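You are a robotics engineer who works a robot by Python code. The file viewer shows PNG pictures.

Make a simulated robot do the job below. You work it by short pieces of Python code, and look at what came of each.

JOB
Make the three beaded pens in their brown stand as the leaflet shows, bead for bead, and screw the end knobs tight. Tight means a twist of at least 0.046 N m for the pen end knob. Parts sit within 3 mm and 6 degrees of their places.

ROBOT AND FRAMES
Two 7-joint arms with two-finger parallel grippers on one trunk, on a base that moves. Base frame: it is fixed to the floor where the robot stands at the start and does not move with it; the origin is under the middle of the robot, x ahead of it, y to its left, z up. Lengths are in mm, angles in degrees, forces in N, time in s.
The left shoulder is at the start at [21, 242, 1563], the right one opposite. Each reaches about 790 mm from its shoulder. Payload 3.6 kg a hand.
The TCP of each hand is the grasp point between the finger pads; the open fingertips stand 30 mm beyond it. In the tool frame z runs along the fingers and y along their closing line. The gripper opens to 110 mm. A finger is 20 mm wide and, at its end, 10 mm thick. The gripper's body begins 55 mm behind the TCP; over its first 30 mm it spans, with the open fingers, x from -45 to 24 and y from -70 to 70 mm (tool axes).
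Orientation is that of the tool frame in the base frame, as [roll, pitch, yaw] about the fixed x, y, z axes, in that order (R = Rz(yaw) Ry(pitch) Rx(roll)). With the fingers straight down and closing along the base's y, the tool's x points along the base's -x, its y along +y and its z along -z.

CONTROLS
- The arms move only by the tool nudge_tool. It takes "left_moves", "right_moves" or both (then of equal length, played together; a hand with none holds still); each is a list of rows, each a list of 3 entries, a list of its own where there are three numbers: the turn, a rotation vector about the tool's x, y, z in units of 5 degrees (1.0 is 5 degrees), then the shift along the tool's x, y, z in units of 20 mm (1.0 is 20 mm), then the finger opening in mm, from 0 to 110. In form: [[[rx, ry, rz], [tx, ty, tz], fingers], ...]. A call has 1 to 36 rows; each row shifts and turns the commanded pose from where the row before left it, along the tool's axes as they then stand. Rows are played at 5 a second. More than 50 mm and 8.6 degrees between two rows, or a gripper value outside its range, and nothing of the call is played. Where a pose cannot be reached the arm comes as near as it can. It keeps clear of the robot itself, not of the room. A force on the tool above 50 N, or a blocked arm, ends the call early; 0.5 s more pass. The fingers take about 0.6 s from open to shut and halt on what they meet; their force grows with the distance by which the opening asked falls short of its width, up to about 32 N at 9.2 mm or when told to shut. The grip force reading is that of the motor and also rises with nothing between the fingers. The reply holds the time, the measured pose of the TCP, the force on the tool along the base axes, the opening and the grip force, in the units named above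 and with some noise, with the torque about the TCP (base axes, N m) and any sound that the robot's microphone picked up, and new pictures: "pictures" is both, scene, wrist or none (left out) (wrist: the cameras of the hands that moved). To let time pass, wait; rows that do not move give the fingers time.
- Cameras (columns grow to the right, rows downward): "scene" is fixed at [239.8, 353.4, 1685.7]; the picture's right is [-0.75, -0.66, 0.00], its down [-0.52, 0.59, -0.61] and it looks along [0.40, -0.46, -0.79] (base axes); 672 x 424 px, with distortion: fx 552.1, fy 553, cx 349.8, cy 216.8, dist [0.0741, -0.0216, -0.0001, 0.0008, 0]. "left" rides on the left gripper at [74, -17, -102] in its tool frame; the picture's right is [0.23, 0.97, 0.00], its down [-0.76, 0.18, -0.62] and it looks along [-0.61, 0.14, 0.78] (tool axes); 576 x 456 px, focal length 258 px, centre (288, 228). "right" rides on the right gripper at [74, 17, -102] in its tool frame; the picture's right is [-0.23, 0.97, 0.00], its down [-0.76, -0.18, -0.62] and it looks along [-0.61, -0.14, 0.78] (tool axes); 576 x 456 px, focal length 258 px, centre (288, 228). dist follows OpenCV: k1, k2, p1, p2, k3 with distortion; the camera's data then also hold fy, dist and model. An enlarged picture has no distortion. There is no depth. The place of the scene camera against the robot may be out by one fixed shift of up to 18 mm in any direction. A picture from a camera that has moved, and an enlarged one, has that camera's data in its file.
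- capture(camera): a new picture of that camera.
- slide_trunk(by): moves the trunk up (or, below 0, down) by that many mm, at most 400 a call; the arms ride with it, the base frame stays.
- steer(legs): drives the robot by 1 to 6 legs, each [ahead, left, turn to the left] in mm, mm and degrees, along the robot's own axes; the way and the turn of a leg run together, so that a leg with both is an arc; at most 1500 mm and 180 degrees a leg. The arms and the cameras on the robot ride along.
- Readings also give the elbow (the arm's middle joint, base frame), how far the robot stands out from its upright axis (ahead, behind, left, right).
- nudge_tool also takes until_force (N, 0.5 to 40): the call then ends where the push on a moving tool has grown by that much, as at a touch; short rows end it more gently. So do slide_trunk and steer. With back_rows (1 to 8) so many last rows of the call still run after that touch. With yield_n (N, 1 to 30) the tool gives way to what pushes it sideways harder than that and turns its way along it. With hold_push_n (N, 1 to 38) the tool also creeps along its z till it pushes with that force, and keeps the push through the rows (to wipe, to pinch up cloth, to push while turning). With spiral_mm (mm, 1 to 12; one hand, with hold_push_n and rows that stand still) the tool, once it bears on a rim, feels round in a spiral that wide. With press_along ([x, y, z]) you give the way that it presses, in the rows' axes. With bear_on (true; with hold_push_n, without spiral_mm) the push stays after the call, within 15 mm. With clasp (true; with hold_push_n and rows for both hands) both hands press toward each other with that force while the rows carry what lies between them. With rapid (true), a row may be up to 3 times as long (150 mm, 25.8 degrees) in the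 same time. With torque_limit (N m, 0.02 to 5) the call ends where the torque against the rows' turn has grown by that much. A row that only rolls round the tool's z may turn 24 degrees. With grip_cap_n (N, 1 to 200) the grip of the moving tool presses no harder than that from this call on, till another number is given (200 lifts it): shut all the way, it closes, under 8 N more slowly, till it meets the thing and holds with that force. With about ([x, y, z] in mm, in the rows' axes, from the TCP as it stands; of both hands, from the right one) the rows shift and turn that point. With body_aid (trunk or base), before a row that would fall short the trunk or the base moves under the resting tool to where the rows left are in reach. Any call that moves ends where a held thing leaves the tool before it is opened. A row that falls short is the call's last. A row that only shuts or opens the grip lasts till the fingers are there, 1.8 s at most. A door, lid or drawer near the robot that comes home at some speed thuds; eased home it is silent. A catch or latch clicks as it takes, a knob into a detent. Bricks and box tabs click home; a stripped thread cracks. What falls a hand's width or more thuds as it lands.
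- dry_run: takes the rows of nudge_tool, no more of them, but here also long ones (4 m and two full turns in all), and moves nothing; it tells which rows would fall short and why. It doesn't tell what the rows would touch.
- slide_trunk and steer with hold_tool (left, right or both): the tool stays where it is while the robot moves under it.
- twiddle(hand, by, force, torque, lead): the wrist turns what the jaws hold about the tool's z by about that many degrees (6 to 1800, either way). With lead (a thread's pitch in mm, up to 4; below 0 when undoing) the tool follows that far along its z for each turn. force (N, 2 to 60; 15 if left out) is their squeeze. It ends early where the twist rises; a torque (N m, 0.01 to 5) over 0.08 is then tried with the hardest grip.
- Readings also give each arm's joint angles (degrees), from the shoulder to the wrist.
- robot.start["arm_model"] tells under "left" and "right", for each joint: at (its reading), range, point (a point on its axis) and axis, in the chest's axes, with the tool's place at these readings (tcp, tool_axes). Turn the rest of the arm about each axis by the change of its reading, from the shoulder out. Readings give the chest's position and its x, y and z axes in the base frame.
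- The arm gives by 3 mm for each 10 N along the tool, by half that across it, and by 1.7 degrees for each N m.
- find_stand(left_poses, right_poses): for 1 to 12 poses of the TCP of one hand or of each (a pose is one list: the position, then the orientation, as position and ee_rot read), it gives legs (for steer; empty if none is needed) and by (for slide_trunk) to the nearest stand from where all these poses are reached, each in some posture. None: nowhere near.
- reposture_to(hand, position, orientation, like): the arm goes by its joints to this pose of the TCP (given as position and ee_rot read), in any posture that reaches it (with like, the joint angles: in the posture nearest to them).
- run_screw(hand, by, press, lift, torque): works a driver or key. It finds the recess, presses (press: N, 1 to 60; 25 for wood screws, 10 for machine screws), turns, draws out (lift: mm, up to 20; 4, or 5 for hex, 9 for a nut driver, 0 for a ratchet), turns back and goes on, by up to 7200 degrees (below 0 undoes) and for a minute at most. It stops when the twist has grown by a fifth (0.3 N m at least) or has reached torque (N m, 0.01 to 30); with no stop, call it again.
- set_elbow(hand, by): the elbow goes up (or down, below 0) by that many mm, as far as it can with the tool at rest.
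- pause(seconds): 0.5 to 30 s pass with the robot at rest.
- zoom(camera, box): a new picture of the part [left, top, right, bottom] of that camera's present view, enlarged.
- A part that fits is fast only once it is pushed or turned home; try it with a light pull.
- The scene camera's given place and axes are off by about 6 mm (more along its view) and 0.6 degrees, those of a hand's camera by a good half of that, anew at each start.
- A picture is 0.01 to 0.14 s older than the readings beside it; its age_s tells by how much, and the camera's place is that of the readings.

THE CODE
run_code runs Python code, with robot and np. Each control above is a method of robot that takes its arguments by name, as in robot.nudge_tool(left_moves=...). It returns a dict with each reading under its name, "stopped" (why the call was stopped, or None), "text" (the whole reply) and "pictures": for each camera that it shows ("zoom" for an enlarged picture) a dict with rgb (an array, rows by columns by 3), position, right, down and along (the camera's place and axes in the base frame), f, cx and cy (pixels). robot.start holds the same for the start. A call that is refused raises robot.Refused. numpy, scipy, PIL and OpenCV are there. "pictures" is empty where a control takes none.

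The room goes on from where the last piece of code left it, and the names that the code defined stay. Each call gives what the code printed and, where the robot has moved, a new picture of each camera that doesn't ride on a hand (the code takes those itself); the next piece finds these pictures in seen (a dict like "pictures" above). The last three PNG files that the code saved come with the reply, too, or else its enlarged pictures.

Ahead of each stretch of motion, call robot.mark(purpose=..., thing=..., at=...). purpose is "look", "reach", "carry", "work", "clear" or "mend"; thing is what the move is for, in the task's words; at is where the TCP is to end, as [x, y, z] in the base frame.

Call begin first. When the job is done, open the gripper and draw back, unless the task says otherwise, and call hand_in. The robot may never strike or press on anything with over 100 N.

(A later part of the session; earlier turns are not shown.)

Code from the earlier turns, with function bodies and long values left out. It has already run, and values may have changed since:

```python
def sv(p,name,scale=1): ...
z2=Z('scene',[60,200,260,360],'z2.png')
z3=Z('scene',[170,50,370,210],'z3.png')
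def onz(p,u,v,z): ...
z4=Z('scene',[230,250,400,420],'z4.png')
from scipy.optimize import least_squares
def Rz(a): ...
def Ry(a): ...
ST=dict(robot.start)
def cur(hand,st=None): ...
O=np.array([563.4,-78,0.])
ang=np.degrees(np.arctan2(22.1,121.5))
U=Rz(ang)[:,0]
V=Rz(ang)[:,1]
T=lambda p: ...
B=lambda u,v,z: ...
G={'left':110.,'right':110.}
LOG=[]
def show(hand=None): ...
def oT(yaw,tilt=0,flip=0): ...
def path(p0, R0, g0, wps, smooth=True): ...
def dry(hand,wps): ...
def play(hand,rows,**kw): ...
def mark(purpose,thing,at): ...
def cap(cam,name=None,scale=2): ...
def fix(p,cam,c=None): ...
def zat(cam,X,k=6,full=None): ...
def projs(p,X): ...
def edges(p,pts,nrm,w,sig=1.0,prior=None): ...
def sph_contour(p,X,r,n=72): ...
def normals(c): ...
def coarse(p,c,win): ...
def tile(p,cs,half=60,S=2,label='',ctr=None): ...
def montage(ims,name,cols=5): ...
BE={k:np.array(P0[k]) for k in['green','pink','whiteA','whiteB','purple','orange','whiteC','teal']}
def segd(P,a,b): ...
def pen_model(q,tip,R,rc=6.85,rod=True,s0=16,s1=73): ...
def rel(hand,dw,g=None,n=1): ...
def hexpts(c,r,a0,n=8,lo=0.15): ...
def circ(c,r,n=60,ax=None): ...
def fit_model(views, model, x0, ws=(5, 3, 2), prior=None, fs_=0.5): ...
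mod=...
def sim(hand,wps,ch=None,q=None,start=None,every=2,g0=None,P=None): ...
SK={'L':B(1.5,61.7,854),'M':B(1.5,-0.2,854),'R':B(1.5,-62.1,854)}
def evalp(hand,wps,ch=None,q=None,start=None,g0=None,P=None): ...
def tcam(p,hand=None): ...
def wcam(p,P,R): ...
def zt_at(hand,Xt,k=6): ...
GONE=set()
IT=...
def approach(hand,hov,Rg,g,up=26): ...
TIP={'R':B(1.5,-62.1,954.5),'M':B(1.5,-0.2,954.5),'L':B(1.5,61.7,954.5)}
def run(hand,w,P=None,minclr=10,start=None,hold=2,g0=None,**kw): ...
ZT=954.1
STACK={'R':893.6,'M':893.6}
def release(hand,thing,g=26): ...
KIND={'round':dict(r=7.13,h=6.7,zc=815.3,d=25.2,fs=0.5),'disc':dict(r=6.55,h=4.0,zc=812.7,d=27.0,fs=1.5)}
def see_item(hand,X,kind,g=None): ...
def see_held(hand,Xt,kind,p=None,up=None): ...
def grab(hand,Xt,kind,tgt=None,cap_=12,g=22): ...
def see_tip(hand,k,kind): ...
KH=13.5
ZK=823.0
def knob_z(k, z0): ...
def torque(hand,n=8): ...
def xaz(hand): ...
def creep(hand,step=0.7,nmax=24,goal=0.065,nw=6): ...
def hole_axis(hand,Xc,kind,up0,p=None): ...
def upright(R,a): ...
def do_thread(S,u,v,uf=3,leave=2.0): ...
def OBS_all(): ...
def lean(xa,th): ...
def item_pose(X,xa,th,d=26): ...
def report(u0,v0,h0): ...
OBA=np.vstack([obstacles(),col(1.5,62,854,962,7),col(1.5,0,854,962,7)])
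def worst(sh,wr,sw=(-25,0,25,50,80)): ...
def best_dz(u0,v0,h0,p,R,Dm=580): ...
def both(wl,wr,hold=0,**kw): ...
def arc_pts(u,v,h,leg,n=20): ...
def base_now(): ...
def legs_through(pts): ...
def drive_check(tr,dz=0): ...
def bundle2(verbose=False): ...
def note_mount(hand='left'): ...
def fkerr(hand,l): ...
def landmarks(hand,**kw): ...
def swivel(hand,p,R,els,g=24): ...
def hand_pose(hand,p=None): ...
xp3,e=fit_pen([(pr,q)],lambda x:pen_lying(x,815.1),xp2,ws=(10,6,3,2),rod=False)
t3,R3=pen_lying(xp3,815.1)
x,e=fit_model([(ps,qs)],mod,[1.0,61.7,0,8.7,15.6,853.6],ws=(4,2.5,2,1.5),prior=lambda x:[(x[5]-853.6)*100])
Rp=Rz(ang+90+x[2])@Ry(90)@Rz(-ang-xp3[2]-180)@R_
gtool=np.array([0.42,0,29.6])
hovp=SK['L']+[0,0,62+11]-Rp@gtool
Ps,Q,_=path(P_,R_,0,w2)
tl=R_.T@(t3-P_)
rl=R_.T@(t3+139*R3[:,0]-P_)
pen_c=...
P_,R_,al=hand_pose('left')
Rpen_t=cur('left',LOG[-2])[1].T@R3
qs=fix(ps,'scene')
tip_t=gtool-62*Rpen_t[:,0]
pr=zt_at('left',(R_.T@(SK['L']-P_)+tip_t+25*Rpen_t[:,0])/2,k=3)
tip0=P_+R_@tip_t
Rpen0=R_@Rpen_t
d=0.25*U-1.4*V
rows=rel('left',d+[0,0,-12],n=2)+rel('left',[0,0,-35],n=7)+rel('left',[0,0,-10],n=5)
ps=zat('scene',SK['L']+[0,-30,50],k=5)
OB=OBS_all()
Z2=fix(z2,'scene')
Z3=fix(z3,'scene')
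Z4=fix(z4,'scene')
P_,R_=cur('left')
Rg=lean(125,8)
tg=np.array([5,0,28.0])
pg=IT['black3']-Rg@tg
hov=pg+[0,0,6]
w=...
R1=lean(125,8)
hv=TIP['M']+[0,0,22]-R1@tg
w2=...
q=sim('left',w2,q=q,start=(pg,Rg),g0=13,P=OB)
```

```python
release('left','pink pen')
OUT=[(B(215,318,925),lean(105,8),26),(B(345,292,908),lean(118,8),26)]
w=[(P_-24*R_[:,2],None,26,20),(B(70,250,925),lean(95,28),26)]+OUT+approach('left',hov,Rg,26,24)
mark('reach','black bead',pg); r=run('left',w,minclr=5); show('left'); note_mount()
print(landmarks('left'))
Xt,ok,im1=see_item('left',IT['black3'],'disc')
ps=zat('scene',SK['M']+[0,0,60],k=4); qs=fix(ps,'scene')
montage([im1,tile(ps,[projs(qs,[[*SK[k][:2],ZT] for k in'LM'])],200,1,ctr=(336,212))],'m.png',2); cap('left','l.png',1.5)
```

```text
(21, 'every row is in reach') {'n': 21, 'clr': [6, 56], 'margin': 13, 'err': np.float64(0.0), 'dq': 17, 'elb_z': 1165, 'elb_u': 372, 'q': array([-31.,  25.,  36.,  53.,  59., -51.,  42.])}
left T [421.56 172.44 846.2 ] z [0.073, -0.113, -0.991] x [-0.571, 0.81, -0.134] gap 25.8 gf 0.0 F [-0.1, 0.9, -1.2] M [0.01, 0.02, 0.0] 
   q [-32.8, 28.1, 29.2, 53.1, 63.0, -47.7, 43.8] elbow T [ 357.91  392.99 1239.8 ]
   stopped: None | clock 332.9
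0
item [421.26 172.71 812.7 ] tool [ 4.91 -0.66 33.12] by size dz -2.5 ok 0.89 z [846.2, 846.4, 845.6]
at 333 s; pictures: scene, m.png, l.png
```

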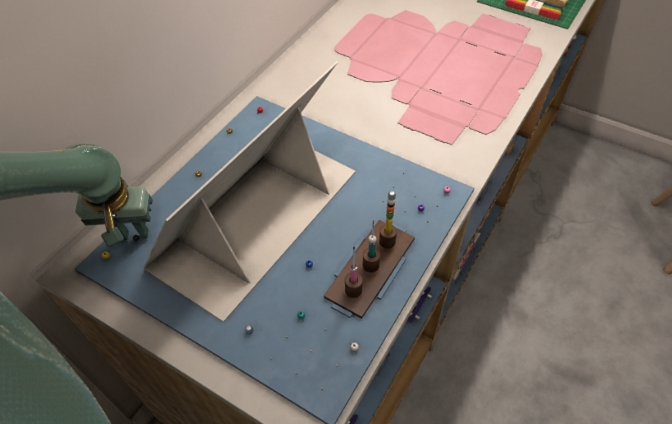

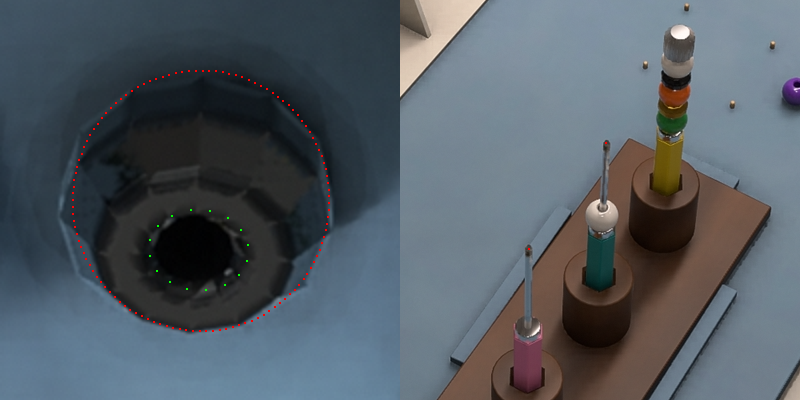

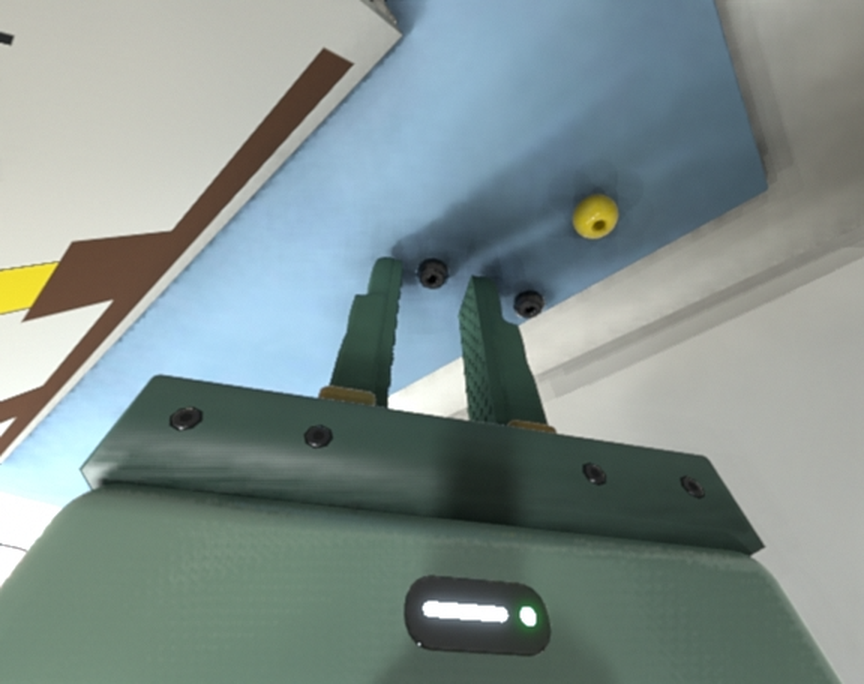

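```python
PROF=[(6.6,1.45),(6.6,-1.45),(4.7,3.75),(4.7,-3.75)]
def disc_contour(q,X,up,n=96):
    ax=np.linalg.svd(np.array(up,float)[None])[2][[1,2,0]].T
    pts=projs(q,np.vstack([circ(np.array(X)+z*np.array(up),r,120,ax) for r,z in PROF])); c=projs(q,X)[0]
    t=np.linspace(0,2*np.pi,n,endpoint=False); N=np.stack([np.cos(t),np.sin(t)],1); tt=np.linspace(0,2*np.pi,360,endpoint=False); M=np.stack([np.cos(tt),np.sin(tt)],1)
    hs=((pts-c)@M.T).max(0); cs_=N@M.T; rad=np.where(cs_>0.05,hs[None]/np.maximum(cs_,0.05),1e9).min(1)
    return c,rad[:,None]*N
def fit_discbead(p,q,X,up,win=30,mask=None):
    c,sh=disc_contour(q,X,up); c=c+coarse(p,c+sh,win); n=normals(sh)
    for w in(4,3.5,3):
        e,g=edges(p,c+sh,n,w,prior=3); wt=np.clip(g/np.median(g),0,1)*(1 if mask is None else mask(c+sh))
        s=least_squares(lambda x:((x+sh-e)*n).sum(1)*wt,c,loss='cauchy',f_scale=1.5); c=s.x
    return c,c+sh,float(np.mean(np.abs(((c+sh-e)*n).sum(1))[wt>0]<2.4))
_si,_sh=see_item,see_held
def see_item(hand,X,kind):
    if kind=='round': return _si(hand,X,kind)
    K=KIND[kind]; P,R,al=hand_pose(hand); X=np.array([X[0],X[1],K['zc']]); p=zt_at(hand,R.T@(X-P)); q=wcam(p,P,R)
    x,c,ok=fit_discbead(p,q,X,[0,0,1.],35); Xw=onz(q,*x,K['zc']); Xt=R.T@(Xw-P); print('item',T(Xw),'tool',Xt,'ok',round(ok,2),'z',[float(a[2].round(1)) for a in al])
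    return Xt,ok,tile(p,[c,projs(q,circ(Xw+[0,0,3.3],2.0,16))],100,2,ctr=x)
def see_held(hand,Xt,kind,p=None,up=None):
    if kind=='round': return _sh(hand,Xt,kind,p,up)
    p=p or zt_at(hand,np.array(Xt,float)); q=tcam(p); up=cur(hand)[1].T@[0,0,1.] if up is None else up
    sg=1 if hand=='right' else -1
    mask=lambda c:(sg*((c-c.mean(0))/np.linalg.norm(c-c.mean(0),axis=1)[:,None])[:,0]<0.7)*1.0
    x,c,ok=fit_discbead(p,q,np.array(Xt,float),up,12,mask); Xz=onz(q,*x,Xt[2]); ax=np.linalg.svd(up[None])[2][[1,2,0]].T
    print('held',Xz,'ok',round(ok,2),'gap',ST[hand+'_finger_gap'],'grip',ST[hand+'_grip_force'])
    return Xz,ok,tile(p,[c[::2],projs(q,circ(Xz+3.3*up,2.0,16,ax))],100,2,ctr=x)
Xt,ok,im1=see_item('left',IT['black3'],'disc'); im1.save('m.png'); assert ok>0.75
HELD,ok,im2=grab('left',Xt,'disc',tgt=tg); P_,R_,al=hand_pose('left'); print(R_.T@(IT['black3']-P_))
montage([im1,im2],'m.png',2)
```

```text
item [421.38 172.34 812.7 ] tool [ 4.54 -0.77 33.17] ok 0.94 z [846.2, 846.4, 845.6]
F [0.05, 0.04, 0.22]
held [ 5.    0.17 28.  ] ok 1.0 gap 12.8 grip 10.3
[ 4.19 -0.58 27.98]
at 335 s; pictures: scene, m.png
```

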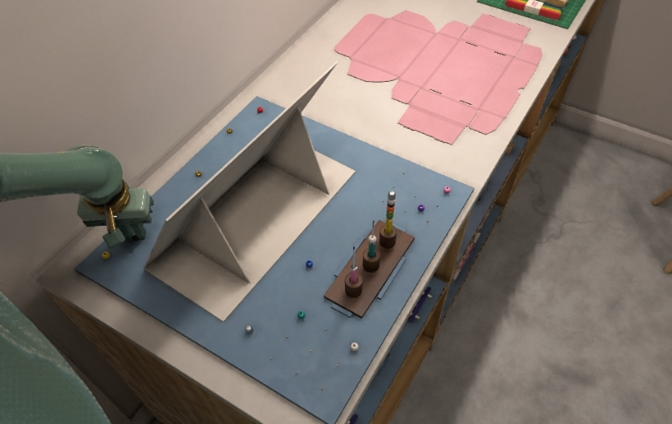

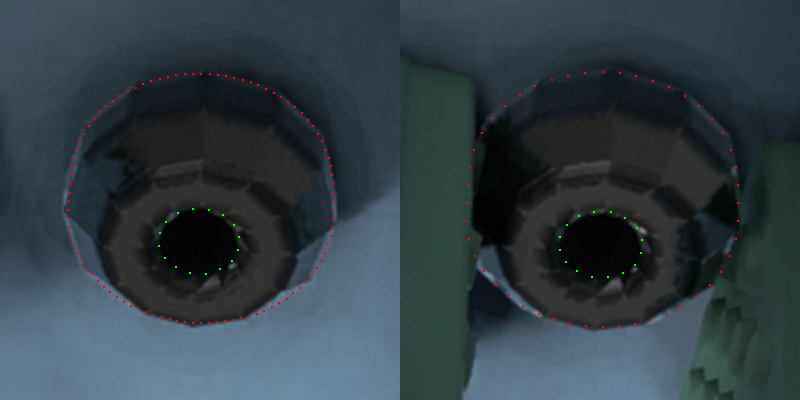

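```python
HELD=np.array([5.0,0.1,28.0])
def back_path(k,R1,extra=()):
    P,R=cur('left'); hv=TIP[k]+[0,0,21]-R1@HELD
    return [(P+[0,0,18],None,0,14),*extra,(B(345,292,910),lean(118,8),0),(B(210,316,940),lean(115,8),0),(B(70,215,1010),R1,0),(hv+Rz(ang)@[14,42,6],R1,0),(hv+[0,0,2],R1,0,20),(hv,R1,0,5)],hv
R1=lean(125,8); w,hv=back_path('M',R1); mark('carry','black bead',hv-[0,0,62]); r=run('left',w,minclr=12,g0=13); show('left'); note_mount()
S=see_tip('left','M','disc'); ps=zat('scene',TIP['M']); qs=fix(ps,'scene')
montage(S['ims']+[tile(ps,[projs(qs,[TIP['M']]),sph_contour(qs,S['P']+S['R']@HELD,6.5,24)],60,4,ctr=(336,195))],'m.png',3)
```

```text
(21, 'every row is in reach') {'n': 21, 'clr': [18, 46], 'margin': 16, 'err': np.float64(0.0), 'dq': 12, 'elb_z': 1167, 'elb_u': 379, 'q': array([  21.,   17.,   16.,   66.,   36., -107.,   98.])}
left T [   1.37   -0.86 1001.2 ] z [0.078, -0.115, -0.99] x [-0.566, 0.812, -0.139] gap 12.8 gf 9.8 F [-0.6, 0.7, 0.3] M [-0.01, -0.04, -0.02] 
   q [21.1, 15.4, 18.8, 67.5, 34.0, -107.1, 96.5] elbow T [ 114.47  279.53 1207.2 ]
   stopped: None | clock 339.7
held [ 5.25  0.12 28.  ] ok 0.97 gap 12.8 grip 9.8
tip expected in tool [ 7.23 -0.51 46.9 ] z [1001.2, 1002.2, 1001.4]
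at 340 s; pictures: scene, m.png
```

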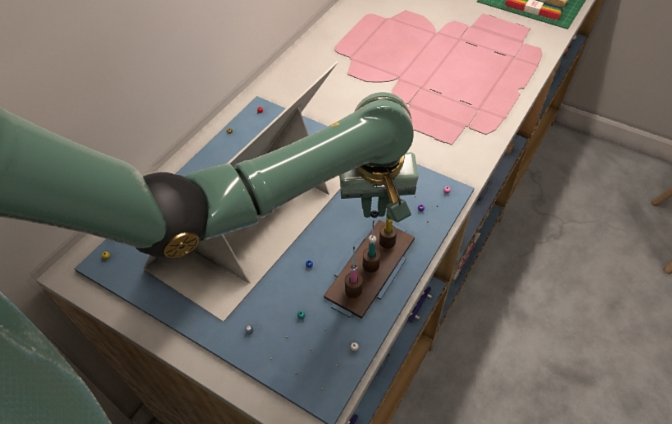

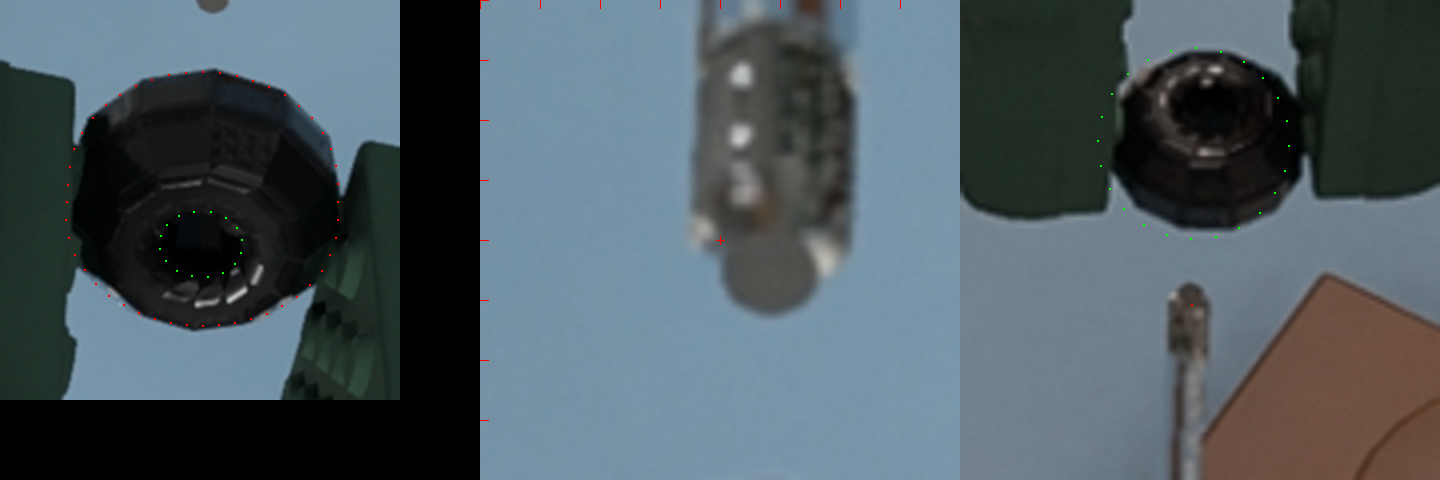

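```python
ok,im0=do_thread(S,290,274); im0.save('m.png'); assert ok
release('left','black bead'); STACK['M']+=7.6; OB=OBS_all()
def out_path(k):
    P,R=cur('left'); up=max(18,ZT+12-(P+R@[0,0,30])[2])
    return [(P+[0,0,up],None,26,16),(TIP[k]+Rz(ang)@[25,75,52],None,26),(B(85,235,985),lean(118,8),26),(B(215,318,930),lean(125,8),26)]
Rg=lean(168,6); tg=np.array([0,0,26.3]); pg=BE['yellow']-Rg@tg; hov=pg+[0,0,6]
w=out_path('M')+[(B(350,300,905),lean(150,7),26)]+approach('left',hov,Rg,26,24)
mark('reach','yellow bead',pg); r=run('left',w,minclr=5); show('left'); note_mount()
Xt,ok,im1=see_item('left',BE['yellow'],'round'); GONE.add('yellow'); montage([im0,im1],'m.png',2)
assert ok>0.7 and np.abs(Xt[:2]-tg[:2]).max()<4
HELD,ok,im2=grab('left',Xt,'round',tgt=tg); P_,R_,al=hand_pose('left'); print(R_.T@(BE['yellow']-P_))
montage([im0,im1,im2],'m.png',3)
```

```text
tip [  1.85   0.05 954.1 ]
lateral [-1.06  0.34  0.15] gap 15.0 total 60.5
went 59.5 F [-0.3, 0.5, 0.1] gap 12.8
(24, 'every row is in reach') {'n': 24, 'clr': [6, 46], 'margin': 17, 'err': np.float64(0.0), 'dq': 11, 'elb_z': 1166, 'elb_u': 353, 'q': array([-34.,  17.,  44.,  60.,  54., -60.,  84.])}
left T [434.77 234.99 849.4 ] z [0.106, -0.022, -0.994] x [-0.973, 0.205, -0.108] gap 25.7 gf 0.2 F [0.2, -0.4, -0.3] M [0.0, 0.03, 0.0] 
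   q [-36.4, 18.1, 40.4, 61.9, 55.6, -57.9, 87.2] elbow T [ 354.59  442.38 1229.2 ]
   stopped: None | clock 349.2
item [438.74 232.15 815.68] tool [-0.37 -1.88 33.47] by size dz 0.8 ok 1.0 z [849.4, 848.3, 848.4]
F [-0.05, 0.08, 0.1]
held [-0.43  0.03 26.3 ] ok 1.0 r 7.19 gap 14.0 grip 9.6
[ 0.07 -1.58 25.75]
at 352 s; pictures: scene, m.png
```

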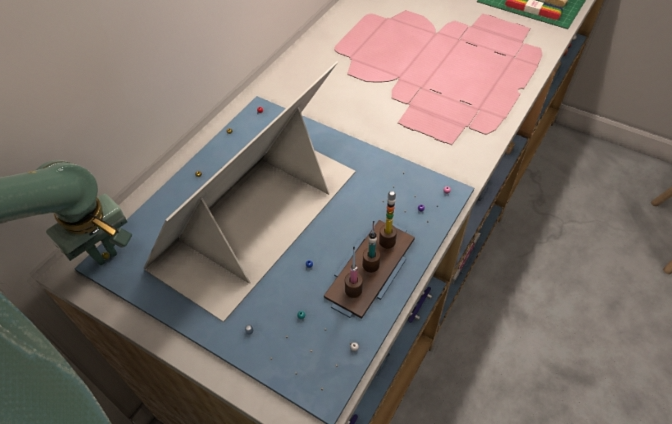

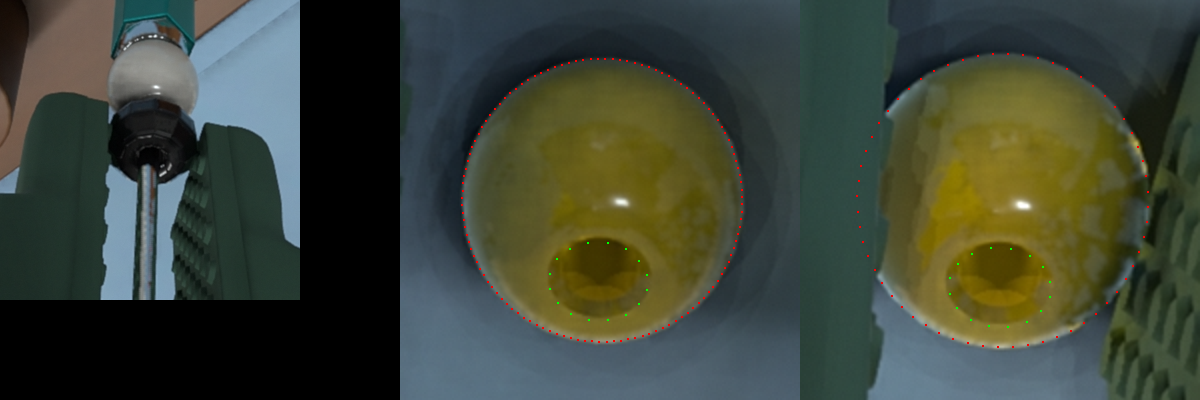

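```python
HELD=np.array([-0.08,0.0,25.75])
def back_path(k,R1,yaw1=150,extra=()):
    P,R=cur('left'); hv=TIP[k]+[0,0,21]-R1@HELD; y0=xaz('left')%360; yE=(np.degrees(np.arctan2(R1[1,0],R1[0,0]))-ang)%360
    return [(P+[0,0,18],None,0,14),*extra,(B(350,300,910),Rz(yaw1-y0)@R,0),(B(210,318,940),Rz(125-y0)@R,0),(B(70,215,1010),R1,0),(hv+Rz(ang)@[14,42,6],R1,0),(hv+[0,0,2],R1,0,20),(hv,R1,0,5)],hv
R1=Rz(-43)@cur('left')[1]; w,hv=back_path('M',R1); mark('carry','yellow bead',hv-[0,0,52]); r=run('left',w,minclr=12,g0=14); show('left'); note_mount()
S=see_tip('left','M','round'); montage(S['ims'],'m.png',2)
```

```text
(20, 'every row is in reach') {'n': 20, 'clr': [16, 44], 'margin': 18, 'err': np.float64(0.0), 'dq': 12, 'elb_z': 1166, 'elb_u': 360, 'q': array([  21.,   18.,   15.,   67.,   40., -108.,  100.])}
left T [   1.89    0.88 1001.2 ] z [0.063, -0.09, -0.994] x [-0.57, 0.814, -0.11] gap 14.0 gf 9.7 F [0.3, -0.2, 0.1] M [0.0, 0.01, 0.0] 
   q [20.7, 17.6, 16.2, 67.0, 39.0, -108.0, 98.8] elbow T [ 124.35  269.6  1212.1 ]
   stopped: None | clock 356.3
held [ 0.   -0.07 25.75] ok 1.0 r 7.08 gap 14.0 grip 9.7
tip expected in tool [ 4.5  -0.77 47.26] z [1001.2, 1002.2, 1001.5]
at 356 s; pictures: scene, m.png
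```

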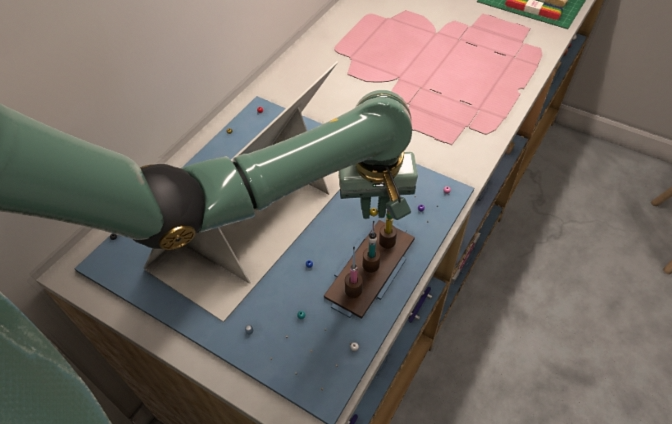

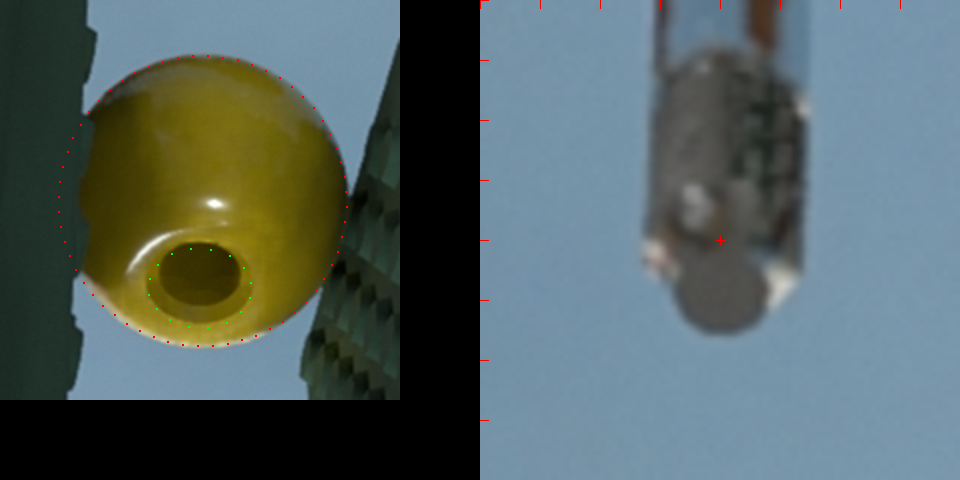

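```python
ok,im0=do_thread(S,241,292); im0.save('m.png'); assert ok
release('left','yellow bead'); STACK['M']+=13.0; OB=OBS_all()
Rg=lean(178,12); tg=np.array([6.3,0,28.0]); pg=IT['black2']-Rg@tg; hov=pg+[0,0,6]
w=out_path('M')+[(B(350,300,905),lean(148,8),26),(B(430,225,885),lean(170,11),26)]+approach('left',hov,Rg,26,24)
mark('reach','black bead',pg); r=run('left',w,minclr=5); show('left'); note_mount()
Xt,ok,im1=see_item('left',IT['black2'],'disc'); montage([im0,im1],'m.png',2)
assert ok>0.7 and np.abs(Xt[:2]-tg[:2]).max()<4
HELD,ok,im2=grab('left',Xt,'disc',tgt=tg); P_,R_,al=hand_pose('left'); print(R_.T@(IT['black2']-P_))
montage([im0,im1,im2],'m.png',3)
```

```text
tip [  2.03  -0.81 954.1 ]
lateral [ 1.07 -0.53 -0.12] gap 15.2 total 53.1
went 53.5 F [0.1, 0.3, -0.5] gap 14.0
(25, 'every row is in reach') {'n': 25, 'clr': [5, 35], 'margin': 16, 'err': np.float64(0.0), 'dq': 12, 'elb_z': 1168, 'elb_u': 350, 'q': array([-27.,  23.,  45.,  49.,  46., -59.,  95.])}
left T [459.84 192.31 850.2 ] z [0.211, -0.008, -0.977] x [-0.977, 0.036, -0.211] gap 26.0 gf 0.1 F [-0.7, -0.5, 0.8] M [0.0, -0.03, 0.01] 
   q [-30.0, 24.9, 38.9, 51.1, 49.8, -57.4, 99.1] elbow T [ 344.54  399.39 1228.2 ]
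   stopped: None | clock 365.9
item [460.3  193.44 812.7 ] tool [ 7.89  1.42 36.73] ok 0.99 z [850.2, 850.5, 849.9]
F [-0.15, 0.02, 0.73]
held [ 6.48  0.18 28.  ] ok 0.96 gap 13.3 grip 9.5
[ 6.98 -1.37 28.04]
at 369 s; pictures: scene, m.png
```

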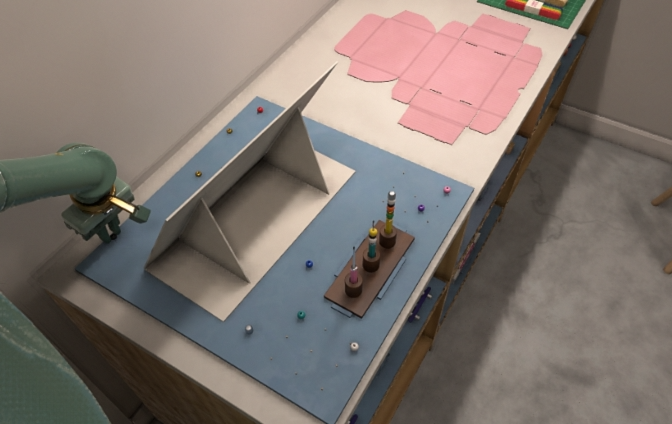

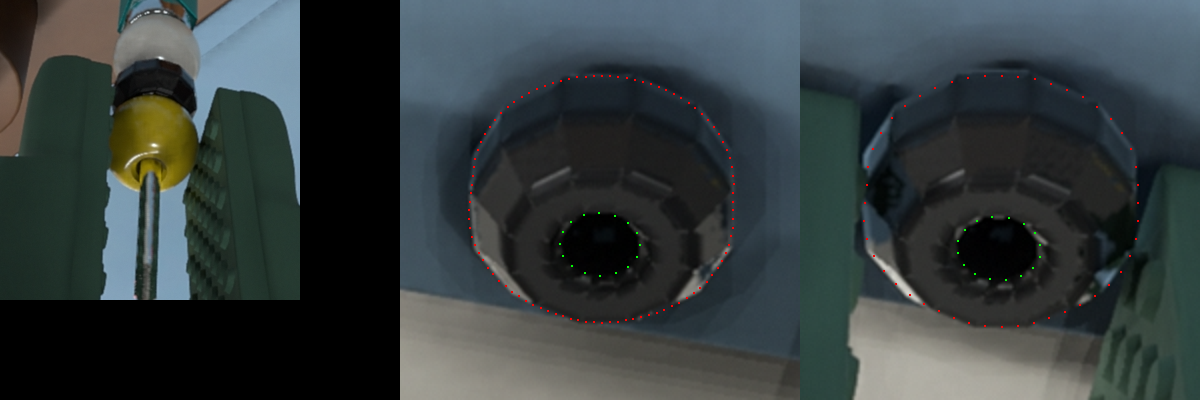

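```python
names=['upd','show','cur','mark','cap','Z','zat','fix','tile','montage','projs','zt_at','tcam','wcam','hand_pose','note_mount','landmarks','bundle2','OBS_all','oT','vert','lean','Rz','xaz','dry','go','run','sim','evalp','swivel','ik','ikm','chest_of','chest_now','worst','best_dz','both','legs_through','drive_check','base_now','play','still','rel','trel','lin2','approach','leave','release','out_path','back_path','to_rod','see_item','grab','see_held','hole_axis','upright','see_tip','do_thread','see_knob','held_knob','see_tip_k','set_knob','creep','torque']
print(BE); print(IT); print(SK); print(TIP); print(STACK); print(GONE); print(G)
print(cur('left')[0],T(cur('left')[0]),xaz('left'))
```

```text
upd (r)
show (hand=None)
cur (hand, st=None)
mark (purpose, thing, at)
cap (cam, name=None, scale=2)
Z (cam, box, name=None, scale=1)
zat (cam, X, k=6, full=None)
fix (p, cam, c=None)
tile (p, cs, half=60, S=2, label='', ctr=None)
montage (ims, name, cols=5)
projs (p, X)
zt_at (hand, Xt, k=6)
tcam (p, hand=None)
wcam (p, P, R)
hand_pose (hand, p=None)
note_mount (hand='left')
landmarks (hand, **kw)
bundle2 (verbose=False)
OBS_all ()
oT (yaw, tilt=0, flip=0)
vert (xaz, tilt=0)
lean (xa, th)
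Rz (a)
xaz (hand)
dry (hand, wps)
go (hand, wps, smooth=True, hold=0, **kw)
run (hand, w, P=None, minclr=10, start=None, hold=2, g0=None, **kw)
sim (hand, wps, ch=None, q=None, start=None, every=2, g0=None, P=None)
evalp (hand, wps, ch=None, q=None, start=None, g0=None, P=None)
swivel (hand, p, R, els, g=24)
ik (hand, p, R, ch, q0, elbow=None, we=0.02)
ikm (hand, p, R, ch, q0, w=0.6, zone=35)
chest_of (u, v, hrel, dz=0)
chest_now ()
worst (sh, wr, sw=(-25, 0, 25, 50, 80))
best_dz (u0, v0, h0, p, R, Dm=580)
both (wl, wr, hold=0, **kw)
legs_through (pts)
drive_check (tr, dz=0)
base_now ()
play (hand, rows, **kw)
still (g, n=1)
rel (hand, dw, g=None, n=1)
trel (dt, g, n=1, rv=(0, 0, 0))
lin2 (P, R, segs, g, R1=None)
approach (hand, hov, Rg, g, up=26)
leave (hand, side=-1, dz=8, d=24, g=26)
release (hand, thing, g=26)
out_path (k)
to_rod (hand, k, R1, mid=None, up=20)
see_item (hand, X, kind)
grab (hand, Xt, kind, tgt=None, cap_=12, g=22)
see_held (hand, Xt, kind, p=None, up=None)
hole_axis (hand, Xc, kind, up0, p=None)
upright (R, a)
see_tip (hand, k, kind)
do_thread (S, u, v, uf=3, leave=2.0)
see_knob (hand, X)
held_knob (hand, Xt, p=None)
see_tip_k (hand, k)
set_knob (S, u, v, bot, deep=6.5)
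creep (hand, step=0.7, nmax=24, goal=0.065, nw=6)
torque (hand, n=8)
{'green': array([ 660.08, -294.03,  815.26]), 'pink': array([ 562.5 , -321.76,  815.26]), 'whiteA': array([ 636.08, -213.42,  815.26]), 'whiteB': array([ 591.32, -210.81,  815.27]), 'purple': array([ 574.81, -248.85,  815.25]), 'orange': array([ 705.22, -162.02,  815.25]), 'whiteC': array([483.61,  63.92, 815.29]), 'teal': array([592.26,  79.88, 815.24]), 'blue': array([653.65,  -5.43, 815.25]), 'red': array([1028.49, -236.88,  815.27]), 'yellow': array([953.39, 227.9 , 815.27])}
{'gold1': array([ 700.42, -318.32,  812.2 ]), 'black1': array([ 652.18, -120.9 ,  812.7 ]), 'knob1': array([ 622.33, -312.21,  815.7 ]), 'knob2': array([640.88, 157.7 , 815.7 ]), 'gold2': array([1031.83, -145.63,  812.7 ]), 'gold3': array([984.18, -16.58, 812.7 ]), 'black2': array([981.59, 192.73, 812.7 ]), 'black3': array([947.4 , 166.65, 812.7 ]), 'knob3': array([949.99, -56.47, 815.7 ])}
{'L': array([554.58, -16.66, 853.6 ]), 'M': array([564.91, -77.93, 854.  ]), 'R': array([ 575.99, -138.83,  854.  ])}
{'R': array([ 575.91, -138.87,  954.1 ]), 'M': array([565.13, -78.13, 954.1 ]), 'L': array([553.83, -17.03, 954.1 ])}
{'R': 962.0, 'M': 927.2, 'L': 893.6}
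{'whiteA', 'green', 'orange', 'whiteB', 'yellow'}
{'left': 0.0, 'right': 26.0}
[981.6 193.9 841.1] [460.11 192.67 841.1 ] -182.10899623188718
at 369 s; pictures: none, as the robot has not moved
```

```python
print(KIND,KH,ZK,ZT)
show()
HELD=np.array([6.45,0.1,28.0]); R1=Rz(-53)@cur('left')[1]
OB=OBS_all()
for ex in [(),[(B(430,228,885),Rz(-8)@cur('left')[1],0)]]:
    w,hv=back_path('M',R1,extra=ex); print(dry('left',w),evalp('left',w,P=OB,g0=13))
```

```text
{'round': {'r': 7.13, 'h': 6.7, 'zc': 815.3, 'd': 25.2, 'fs': 0.5}, 'disc': {'r': 6.55, 'h': 4.0, 'zc': 812.7, 'd': 27.0, 'fs': 1.5}} 13.5 823.0 954.1
left T [460.11 192.67 841.1 ] z [0.211, -0.006, -0.977] x [-0.977, 0.036, -0.211] gap 13.3 gf 9.5 F [1.0, -0.1, 0.5] M [0.01, -0.02, 0.0] 
   q [-28.2, 25.5, 38.2, 47.1, 49.5, -54.9, 96.8] elbow T [ 339.04  388.19 1225.6 ]
right T [-405.18  499.37 1121.  ] z [0.001, 0.004, -1.0] x [-0.696, 0.718, 0.002] gap 25.5 gf 0.0 F [0.1, 0.4, 0.5] M [-0.02, 0.01, 0.0] 
   q [22.8, 5.8, -19.1, 99.0, 119.3, 164.2, 33.5] elbow T [-274.6   731.65 1201.4 ]
   stopped: None | clock 368.6
(21, 'every row is in reach') {'n': 21, 'clr': [17, 36], 'margin': 16, 'err': np.float64(0.0), 'dq': 13, 'elb_z': 1167, 'elb_u': 362, 'q': array([  20.,   17.,   14.,   69.,   33., -106.,  100.])}
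(21, 'every row is in reach') {'n': 21, 'clr': [17, 36], 'margin': 16, 'err': np.float64(0.0), 'dq': 13, 'elb_z': 1167, 'elb_u': 364, 'q': array([  20.,   17.,   14.,   69.,   33., -106.,  100.])}
at 369 s; pictures: scene
```

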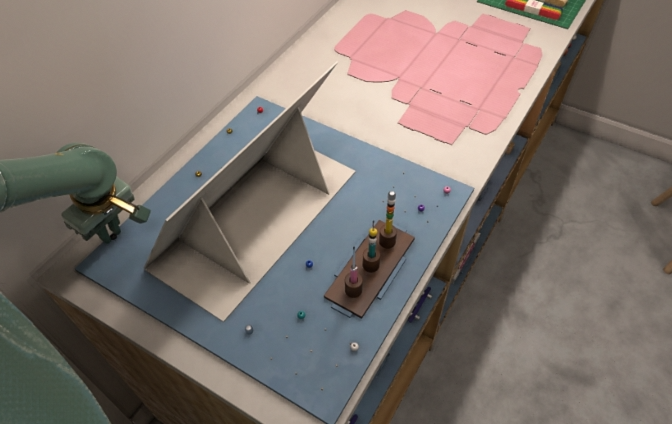

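```python
w,hv=back_path('M',R1)
mark('carry','black bead onto the teal pen',hv)
r=run('left',w,minclr=12,g0=13); show('left')
S=see_tip('left','M','disc'); montage(S['ims'],'m.png',2)
```

```text
(21, 'every row is in reach') {'n': 21, 'clr': [17, 36], 'margin': 16, 'err': np.float64(0.0), 'dq': 13, 'elb_z': 1167, 'elb_u': 362, 'q': array([  20.,   17.,   14.,   69.,   33., -106.,  100.])}
left T [   3.48   -0.43 1006.5 ] z [0.12, -0.174, -0.977] x [-0.562, 0.8, -0.211] gap 13.3 gf 9.4 F [0.3, 0.6, 0.2] M [0.01, 0.02, 0.05] 
   q [19.6, 15.4, 16.4, 70.2, 31.3, -106.4, 98.9] elbow T [ 118.65  284.05 1205.4 ]
   stopped: None | clock 373.3
held [ 6.66  0.01 28.  ] ok 1.0 gap 13.3 grip 9.4
tip expected in tool [12.32 -1.22 50.85] z [1006.5, 1006.2, 1006.5]
at 373 s; pictures: scene, m.png
```

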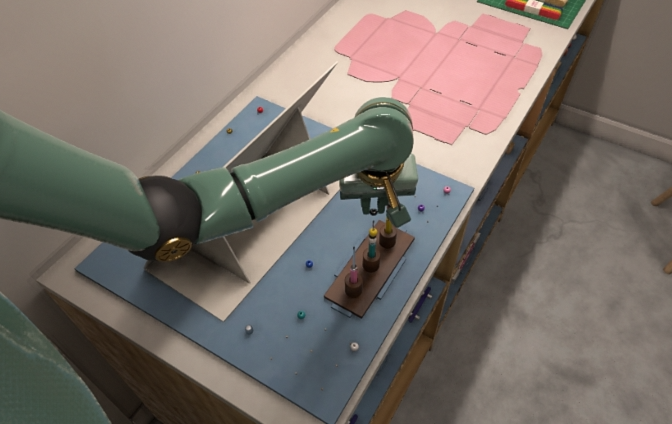

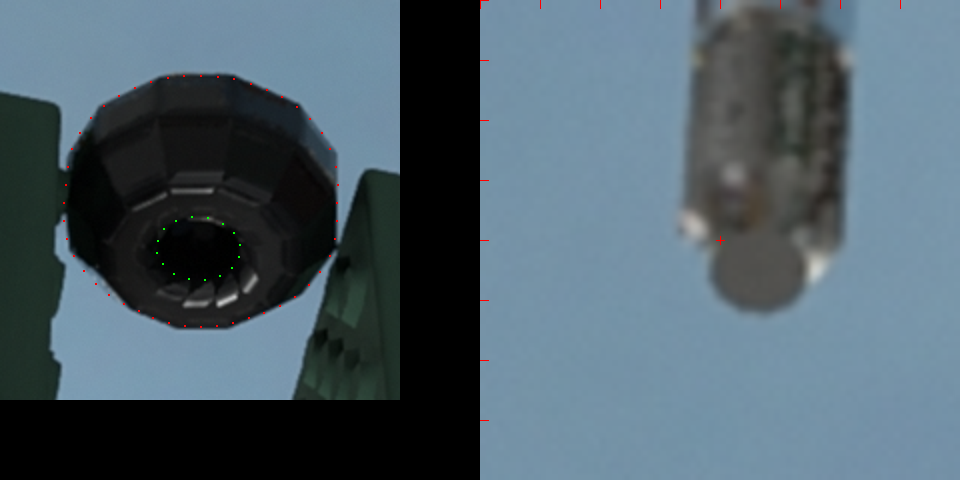

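```python
mark('carry','black bead onto the teal pen',np.array([*cur('left')[0][:2],STACK['M']+6+28.7]))
ok,im=do_thread(S,279,271); print(ok); im.save('m.png')
```

```text
tip [  2.56  -0.33 954.1 ]
lateral [ 0.25 -0.48 -0.05] gap 19.5 total 44.4
went 47.0 F [0.1, -0.7, -0.2] gap 13.3
True
at 377 s; pictures: scene, m.png
```

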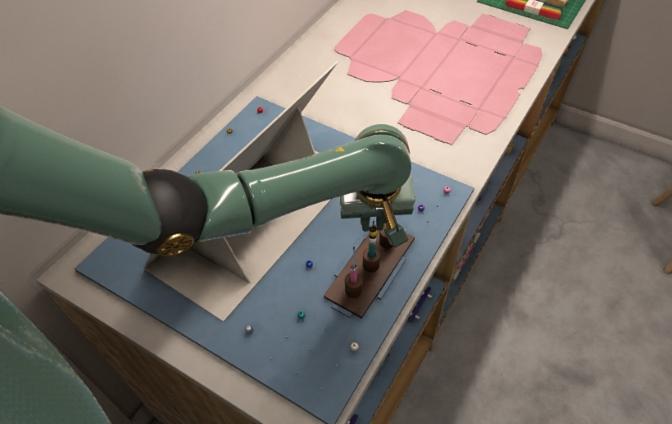

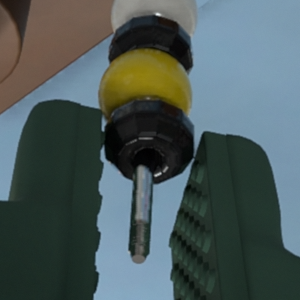

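```python
release('left','black bead'); STACK['M']+=7.6; OB=OBS_all()
P,R=cur('left'); up=max(18,ZT+12-(P+R@[0,0,30])[2]); print(up)
for xa,th in [(125,8),(115,8),(105,8),(115,4),(100,10),(90,8)]:
    Rg=lean(xa,th); hov=BE['blue']+[0,0,20]-Rg@[1.5,0,26.3]
    w=[(P+[0,0,up],None,26,16),(B(50,22,1000),Rg,24),(hov+[0,0,70]+Rz(ang)@[-8,0,0],Rg,22)]+approach('left',hov,Rg,22)
    print(xa,th,dry('left',w),evalp('left',w,P=OB))
```

```text
37.31118865817814
125 8 (12, 'every row is in reach') {'n': 12, 'clr': [4, 22], 'margin': 38, 'err': np.float64(0.0), 'dq': 9, 'elb_z': 1184, 'elb_u': 191, 'q': array([  7.,  19.,  16.,  54.,  30., -74.,  83.])}
115 8 (13, 'every row is in reach') {'n': 13, 'clr': [4, 17], 'margin': 39, 'err': np.float64(0.0), 'dq': 9, 'elb_z': 1185, 'elb_u': 203, 'q': array([  5.,  20.,  14.,  55.,  32., -72.,  74.])}
105 8 (14, 'every row is in reach') {'n': 14, 'clr': [4, 14], 'margin': 39, 'err': np.float64(0.0), 'dq': 9, 'elb_z': 1188, 'elb_u': 212, 'q': array([  4.,  21.,  13.,  56.,  35., -71.,  64.])}
115 4 (13, 'every row is in reach') {'n': 13, 'clr': [4, 19], 'margin': 39, 'err': np.float64(0.0), 'dq': 9, 'elb_z': 1188, 'elb_u': 196, 'q': array([  8.,  20.,  17.,  51.,  36., -74.,  70.])}
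100 10 (14, 'every row is in reach') {'n': 14, 'clr': [4, 10], 'margin': 39, 'err': np.float64(0.0), 'dq': 9, 'elb_z': 1189, 'elb_u': 222, 'q': array([  2.,  21.,  11.,  58.,  34., -68.,  61.])}
90 8 (16, 'every row is in reach') {'n': 16, 'clr': [4, 8], 'margin': 39, 'err': np.float64(0.0), 'dq': 8, 'elb_z': 1192, 'elb_u': 225, 'q': array([  3.,  23.,  10.,  57.,  39., -69.,  49.])}
at 377 s; pictures: scene
```

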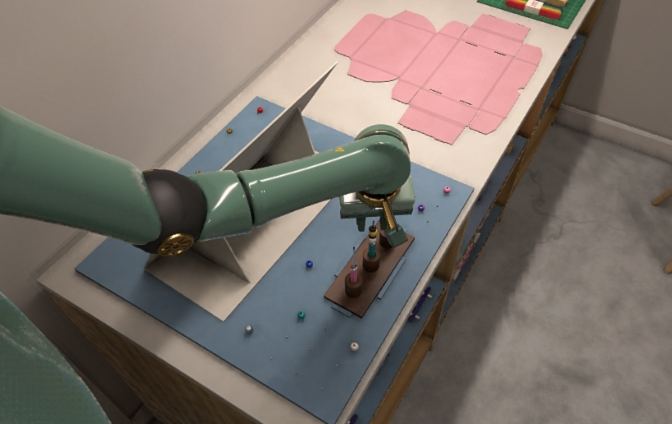

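```python
for xa,th in [(125,8),(135,6)]:
    Rg=lean(xa,th); hov=BE['blue']+[0,0,20]-Rg@[1.5,0,26.3]
    w=[(P+[0,0,up],None,26,16),(B(50,22,1000),Rg,24),(hov+[0,0,70]+Rz(ang)@[-8,0,0],Rg,22)]+approach('left',hov,Rg,22)
    sim('left',w+[(hov-[0,0,20],Rg,22)],every=1,P=OB); print()
```

```text
0 [  4.  -0. 958.] q [ 21.  17.  12.  59.  27. -93.  96.] err 0.0 elb [ 122.  277. 1209.] wr [ -19.   33. 1144.] clr (4, 85)
1 [  4.  -0. 962.] q [ 20.  17.  13.  60.  28. -94.  96.] err 0.0 elb [ 123.  278. 1209.] wr [ -19.   33. 1147.] clr (4, 88)
2 [  4.  -0. 973.] q [ 20.  16.  14.  63.  29. -97.  97.] err 0.0 elb [ 123.  281. 1207.] wr [ -19.   33. 1159.] clr (9, 99)
3 [  8.   2. 987.] q [  19.   16.   16.   67.   30. -102.   97.] err 0.0 elb [ 127.  286. 1204.] wr [ -14.   34. 1173.] clr (5, 102)
4 [ 26.  11. 993.] q [  15.   15.   19.   73.   34. -106.   97.] err 0.0 elb [ 139.  296. 1197.] wr [   7.   39. 1180.] clr (7, 91)
5 [ 53.  26. 984.] q [  11.   15.   22.   77.   37. -107.   95.] err 0.0 elb [ 159.  312. 1189.] wr [  36.   50. 1172.] clr (33, 71)
6 [ 75.  43. 958.] q [   6.   16.   22.   77.   37. -101.   92.] err 0.0 elb [ 179.  326. 1185.] wr [  60.   64. 1146.] clr (46, 49)
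7 [ 91.  54. 923.] q [  3.  16.  21.  72.  35. -92.  89.] err 0.0 elb [ 191.  331. 1184.] wr [  76.   75. 1111.] clr (35, 34)
8 [ 99.  57. 895.] q [  4.  17.  19.  65.  33. -84.  87.] err 0.0 elb [ 192.  327. 1185.] wr [  84.   79. 1083.] clr (33, 26)
9 [101.  57. 881.] q [  5.  18.  18.  61.  32. -80.  85.] err 0.0 elb [ 189.  322. 1187.] wr [  85.   79. 1070.] clr (29, 23)
10 [101.  57. 874.] q [  5.  18.  18.  59.  31. -78.  85.] err 0.0 elb [ 187.  319. 1188.] wr [  85.   79. 1062.] clr (28, 22)
11 [101.  57. 862.] q [  7.  18.  16.  54.  30. -74.  83.] err 0.0 elb [ 182.  313. 1190.] wr [  85.   79. 1050.] clr (27, 22)
12 [101.  57. 848.] q [  9.  19.  15.  48.  29. -69.  82.] err 0.0 elb [ 175.  305. 1193.] wr [  85.   79. 1036.] clr (26, 22)
13 [101.  57. 842.] q [ 10.  19.  14.  45.  28. -67.  81.] err 0.0 elb [ 171.  301. 1195.] wr [  85.   79. 1030.] clr (25, 23)

0 [  4.  -0. 958.] q [ 21.  17.  12.  59.  27. -93.  96.] err 0.0 elb [ 122.  277. 1209.] wr [ -19.   33. 1144.] clr (4, 85)
1 [  4.  -0. 962.] q [ 20.  17.  13.  60.  28. -94.  96.] err 0.0 elb [ 123.  278. 1209.] wr [ -19.   33. 1148.] clr (4, 88)
2 [  4.  -0. 974.] q [ 20.  16.  14.  63.  29. -97.  97.] err 0.0 elb [ 123.  281. 1207.] wr [ -19.   33. 1159.] clr (10, 100)
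3 [  8.   2. 987.] q [  19.   16.   16.   67.   30. -102.   98.] err 0.0 elb [ 125.  286. 1204.] wr [ -14.   34. 1173.] clr (5, 103)
4 [ 24.  10. 995.] q [  17.   15.   21.   72.   33. -107.  100.] err 0.0 elb [ 131.  295. 1199.] wr [   5.   35. 1183.] clr (9, 97)
5 [ 49.  24. 989.] q [  13.   14.   25.   75.   36. -110.  102.] err 0.0 elb [ 143.  308. 1192.] wr [  33.   41. 1178.] clr (28, 82)
6 [ 72.  40. 964.] q [   9.   14.   26.   76.   36. -105.  100.] err 0.0 elb [ 162.  322. 1185.] wr [  58.   54. 1153.] clr (47, 59)
7 [ 90.  52. 928.] q [  6.  15.  25.  71.  35. -96.  97.] err 0.0 elb [ 177.  329. 1183.] wr [  76.   66. 1117.] clr (46, 40)
8 [ 99.  56. 897.] q [  6.  16.  23.  64.  33. -87.  94.] err 0.0 elb [ 180.  325. 1185.] wr [  85.   70. 1086.] clr (38, 30)
9 [101.  56. 882.] q [  7.  17.  22.  59.  31. -83.  92.] err 0.0 elb [ 179.  319. 1187.] wr [  87.   70. 1071.] clr (30, 27)
10 [101.  56. 875.] q [  7.  17.  21.  57.  31. -80.  92.] err 0.0 elb [ 177.  316. 1188.] wr [  87.   70. 1064.] clr (27, 27)
11 [101.  56. 862.] q [  9.  18.  20.  52.  30. -76.  90.] err 0.0 elb [ 172.  309. 1191.] wr [  87.   70. 1051.] clr (23, 26)
12 [101.  56. 848.] q [ 11.  18.  19.  45.  28. -71.  88.] err 0.0 elb [ 166.  299. 1195.] wr [  87.   70. 1037.] clr (23, 28)
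13 [101.  56. 842.] q [ 12.  19.  18.  42.  28. -68.  87.] err 0.0 elb [ 162.  295. 1197.] wr [  87.   70. 1030.] clr (23, 29)
at 377 s; pictures: none, as the robot has not moved
```

```python
Rg=lean(132,6); hov=BE['blue']+[0,0,20]-Rg@[1.5,0,26.3]
w=[(P+[0,0,up+6],None,26,16),(B(45,20,1008),Rg,24),(hov+[0,0,75]+Rz(ang)@[-8,-2,0],Rg,22)]+approach('left',hov,Rg,22)
sim('left',w,every=1,P=OB)
mark('reach','blue bead',hov-[0,0,20])
r=run('left',w,minclr=3); show('left')
Xt,ok,im=see_item('left',BE['blue'],'round'); im.save('m.png')
```

```text
0 [  4.  -0. 958.] q [ 21.  17.  12.  59.  27. -93.  96.] err 0.0 elb [ 122.  277. 1209.] wr [ -19.   33. 1144.] clr (4, 85)
1 [  4.  -0. 962.] q [ 20.  17.  13.  60.  28. -94.  96.] err 0.0 elb [ 123.  278. 1209.] wr [ -19.   33. 1148.] clr (4, 88)
2 [  4.  -0. 973.] q [ 20.  16.  14.  63.  29. -97.  97.] err 0.0 elb [ 123.  281. 1207.] wr [ -19.   33. 1159.] clr (10, 100)
3 [  5.   0. 988.] q [  19.   16.   16.   67.   30. -102.   98.] err 0.0 elb [ 124.  284. 1205.] wr [ -18.   33. 1174.] clr (9, 105)
4 [  16.    6. 1000.] q [  18.   15.   19.   72.   32. -107.   99.] err 0.0 elb [ 128.  291. 1201.] wr [  -4.   34. 1187.] clr (14, 102)
5 [ 40.  19. 999.] q [  15.   14.   24.   76.   36. -111.  100.] err 0.0 elb [ 139.  304. 1194.] wr [  24.   38. 1187.] clr (22, 89)
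6 [ 65.  35. 977.] q [  10.   14.   26.   77.   37. -108.   99.] err 0.0 elb [ 158.  318. 1187.] wr [  52.   50. 1166.] clr (43, 66)
7 [ 85.  48. 943.] q [   6.   15.   25.   74.   36. -100.   96.] err 0.0 elb [ 175.  328. 1184.] wr [  71.   62. 1132.] clr (53, 45)
8 [ 96.  54. 910.] q [  5.  16.  24.  67.  34. -90.  92.] err 0.0 elb [ 182.  327. 1184.] wr [  83.   69. 1098.] clr (40, 32)
9 [100.  56. 888.] q [  6.  17.  22.  61.  32. -84.  90.] err 0.0 elb [ 182.  322. 1186.] wr [  87.   71. 1077.] clr (36, 27)
10 [101.  56. 878.] q [  7.  17.  21.  58.  32. -81.  89.] err 0.0 elb [ 180.  317. 1188.] wr [  88.   71. 1067.] clr (33, 26)
11 [101.  56. 870.] q [  8.  18.  20.  55.  31. -78.  88.] err 0.0 elb [ 177.  314. 1189.] wr [  88.   71. 1059.] clr (30, 25)
12 [101.  56. 864.] q [  8.  18.  20.  53.  30. -76.  88.] err 0.0 elb [ 175.  310. 1191.] wr [  88.   71. 1053.] clr (28, 25)
13 [101.  56. 862.] q [  9.  18.  20.  52.  30. -75.  87.] err 0.0 elb [ 174.  309. 1191.] wr [  88.   71. 1050.] clr (28, 25)
(13, 'every row is in reach') {'n': 13, 'clr': [4, 25], 'margin': 37, 'err': np.float64(0.0), 'dq': 9, 'elb_z': 1184, 'elb_u': 182, 'q': array([  9.,  18.,  20.,  52.,  30., -75.,  87.])}
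left T [ 99.71  57.58 864.1 ] z [0.07, -0.075, -0.995] x [-0.665, 0.739, -0.103] gap 22.5 gf 0.1 F [-0.3, -0.6, 0.0] M [0.02, 0.0, 0.02] 
   q [7.9, 18.3, 18.5, 53.0, 31.4, -76.4, 88.4] elbow T [ 175.06  310.89 1186.  ]
   stopped: None | clock 380.4
item [102.48  55.14 815.52] tool [ 1.82  0.66 48.8 ] by size dz 0.4 ok 1.0 z [864.1, 864.2, 865.0]
at 380 s; pictures: scene, m.png
```

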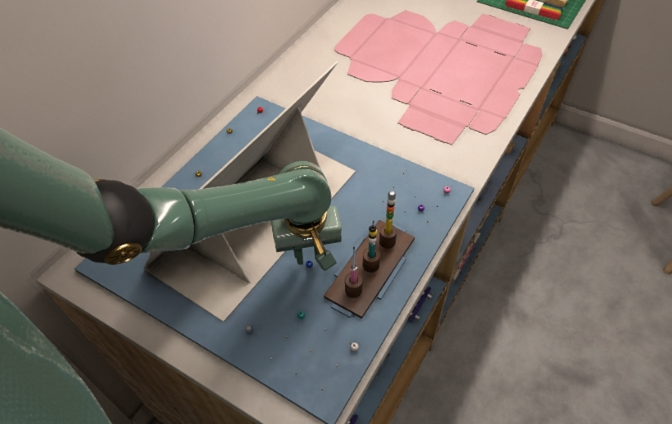

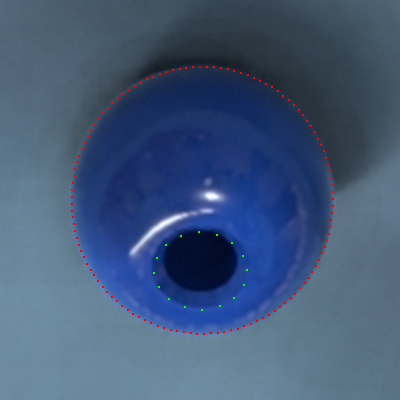

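```python
hz,ok,im=grab('left',Xt,'round',tgt=[0.5,0,26.3]); show('left')
up0=cur('left')[1].T@[0,0,1.]
a,ok2,im2=hole_axis('left',hz,'round',up0)
montage([im,im2],'m.png',2)
```

```text
F [0.03, 0.3, 0.66]
held [ 0.81 -0.18 26.3 ] ok 0.99 r 7.09 gap 13.4 grip 9.7
left T [100.08  56.81 841.9 ] z [0.071, -0.074, -0.995] x [-0.665, 0.739, -0.103] gap 13.4 gf 9.7 F [0.7, 0.5, 1.3] M [0.0, -0.03, -0.02] 
   q [11.3, 19.1, 16.6, 43.6, 29.5, -68.9, 85.5] elbow T [ 165.61  295.23 1195.5 ]
   stopped: None | clock 382.9
hole axis [-0.079, 0.0, -0.997] off 1.4 ok 0.89
at 383 s; pictures: scene, m.png
```

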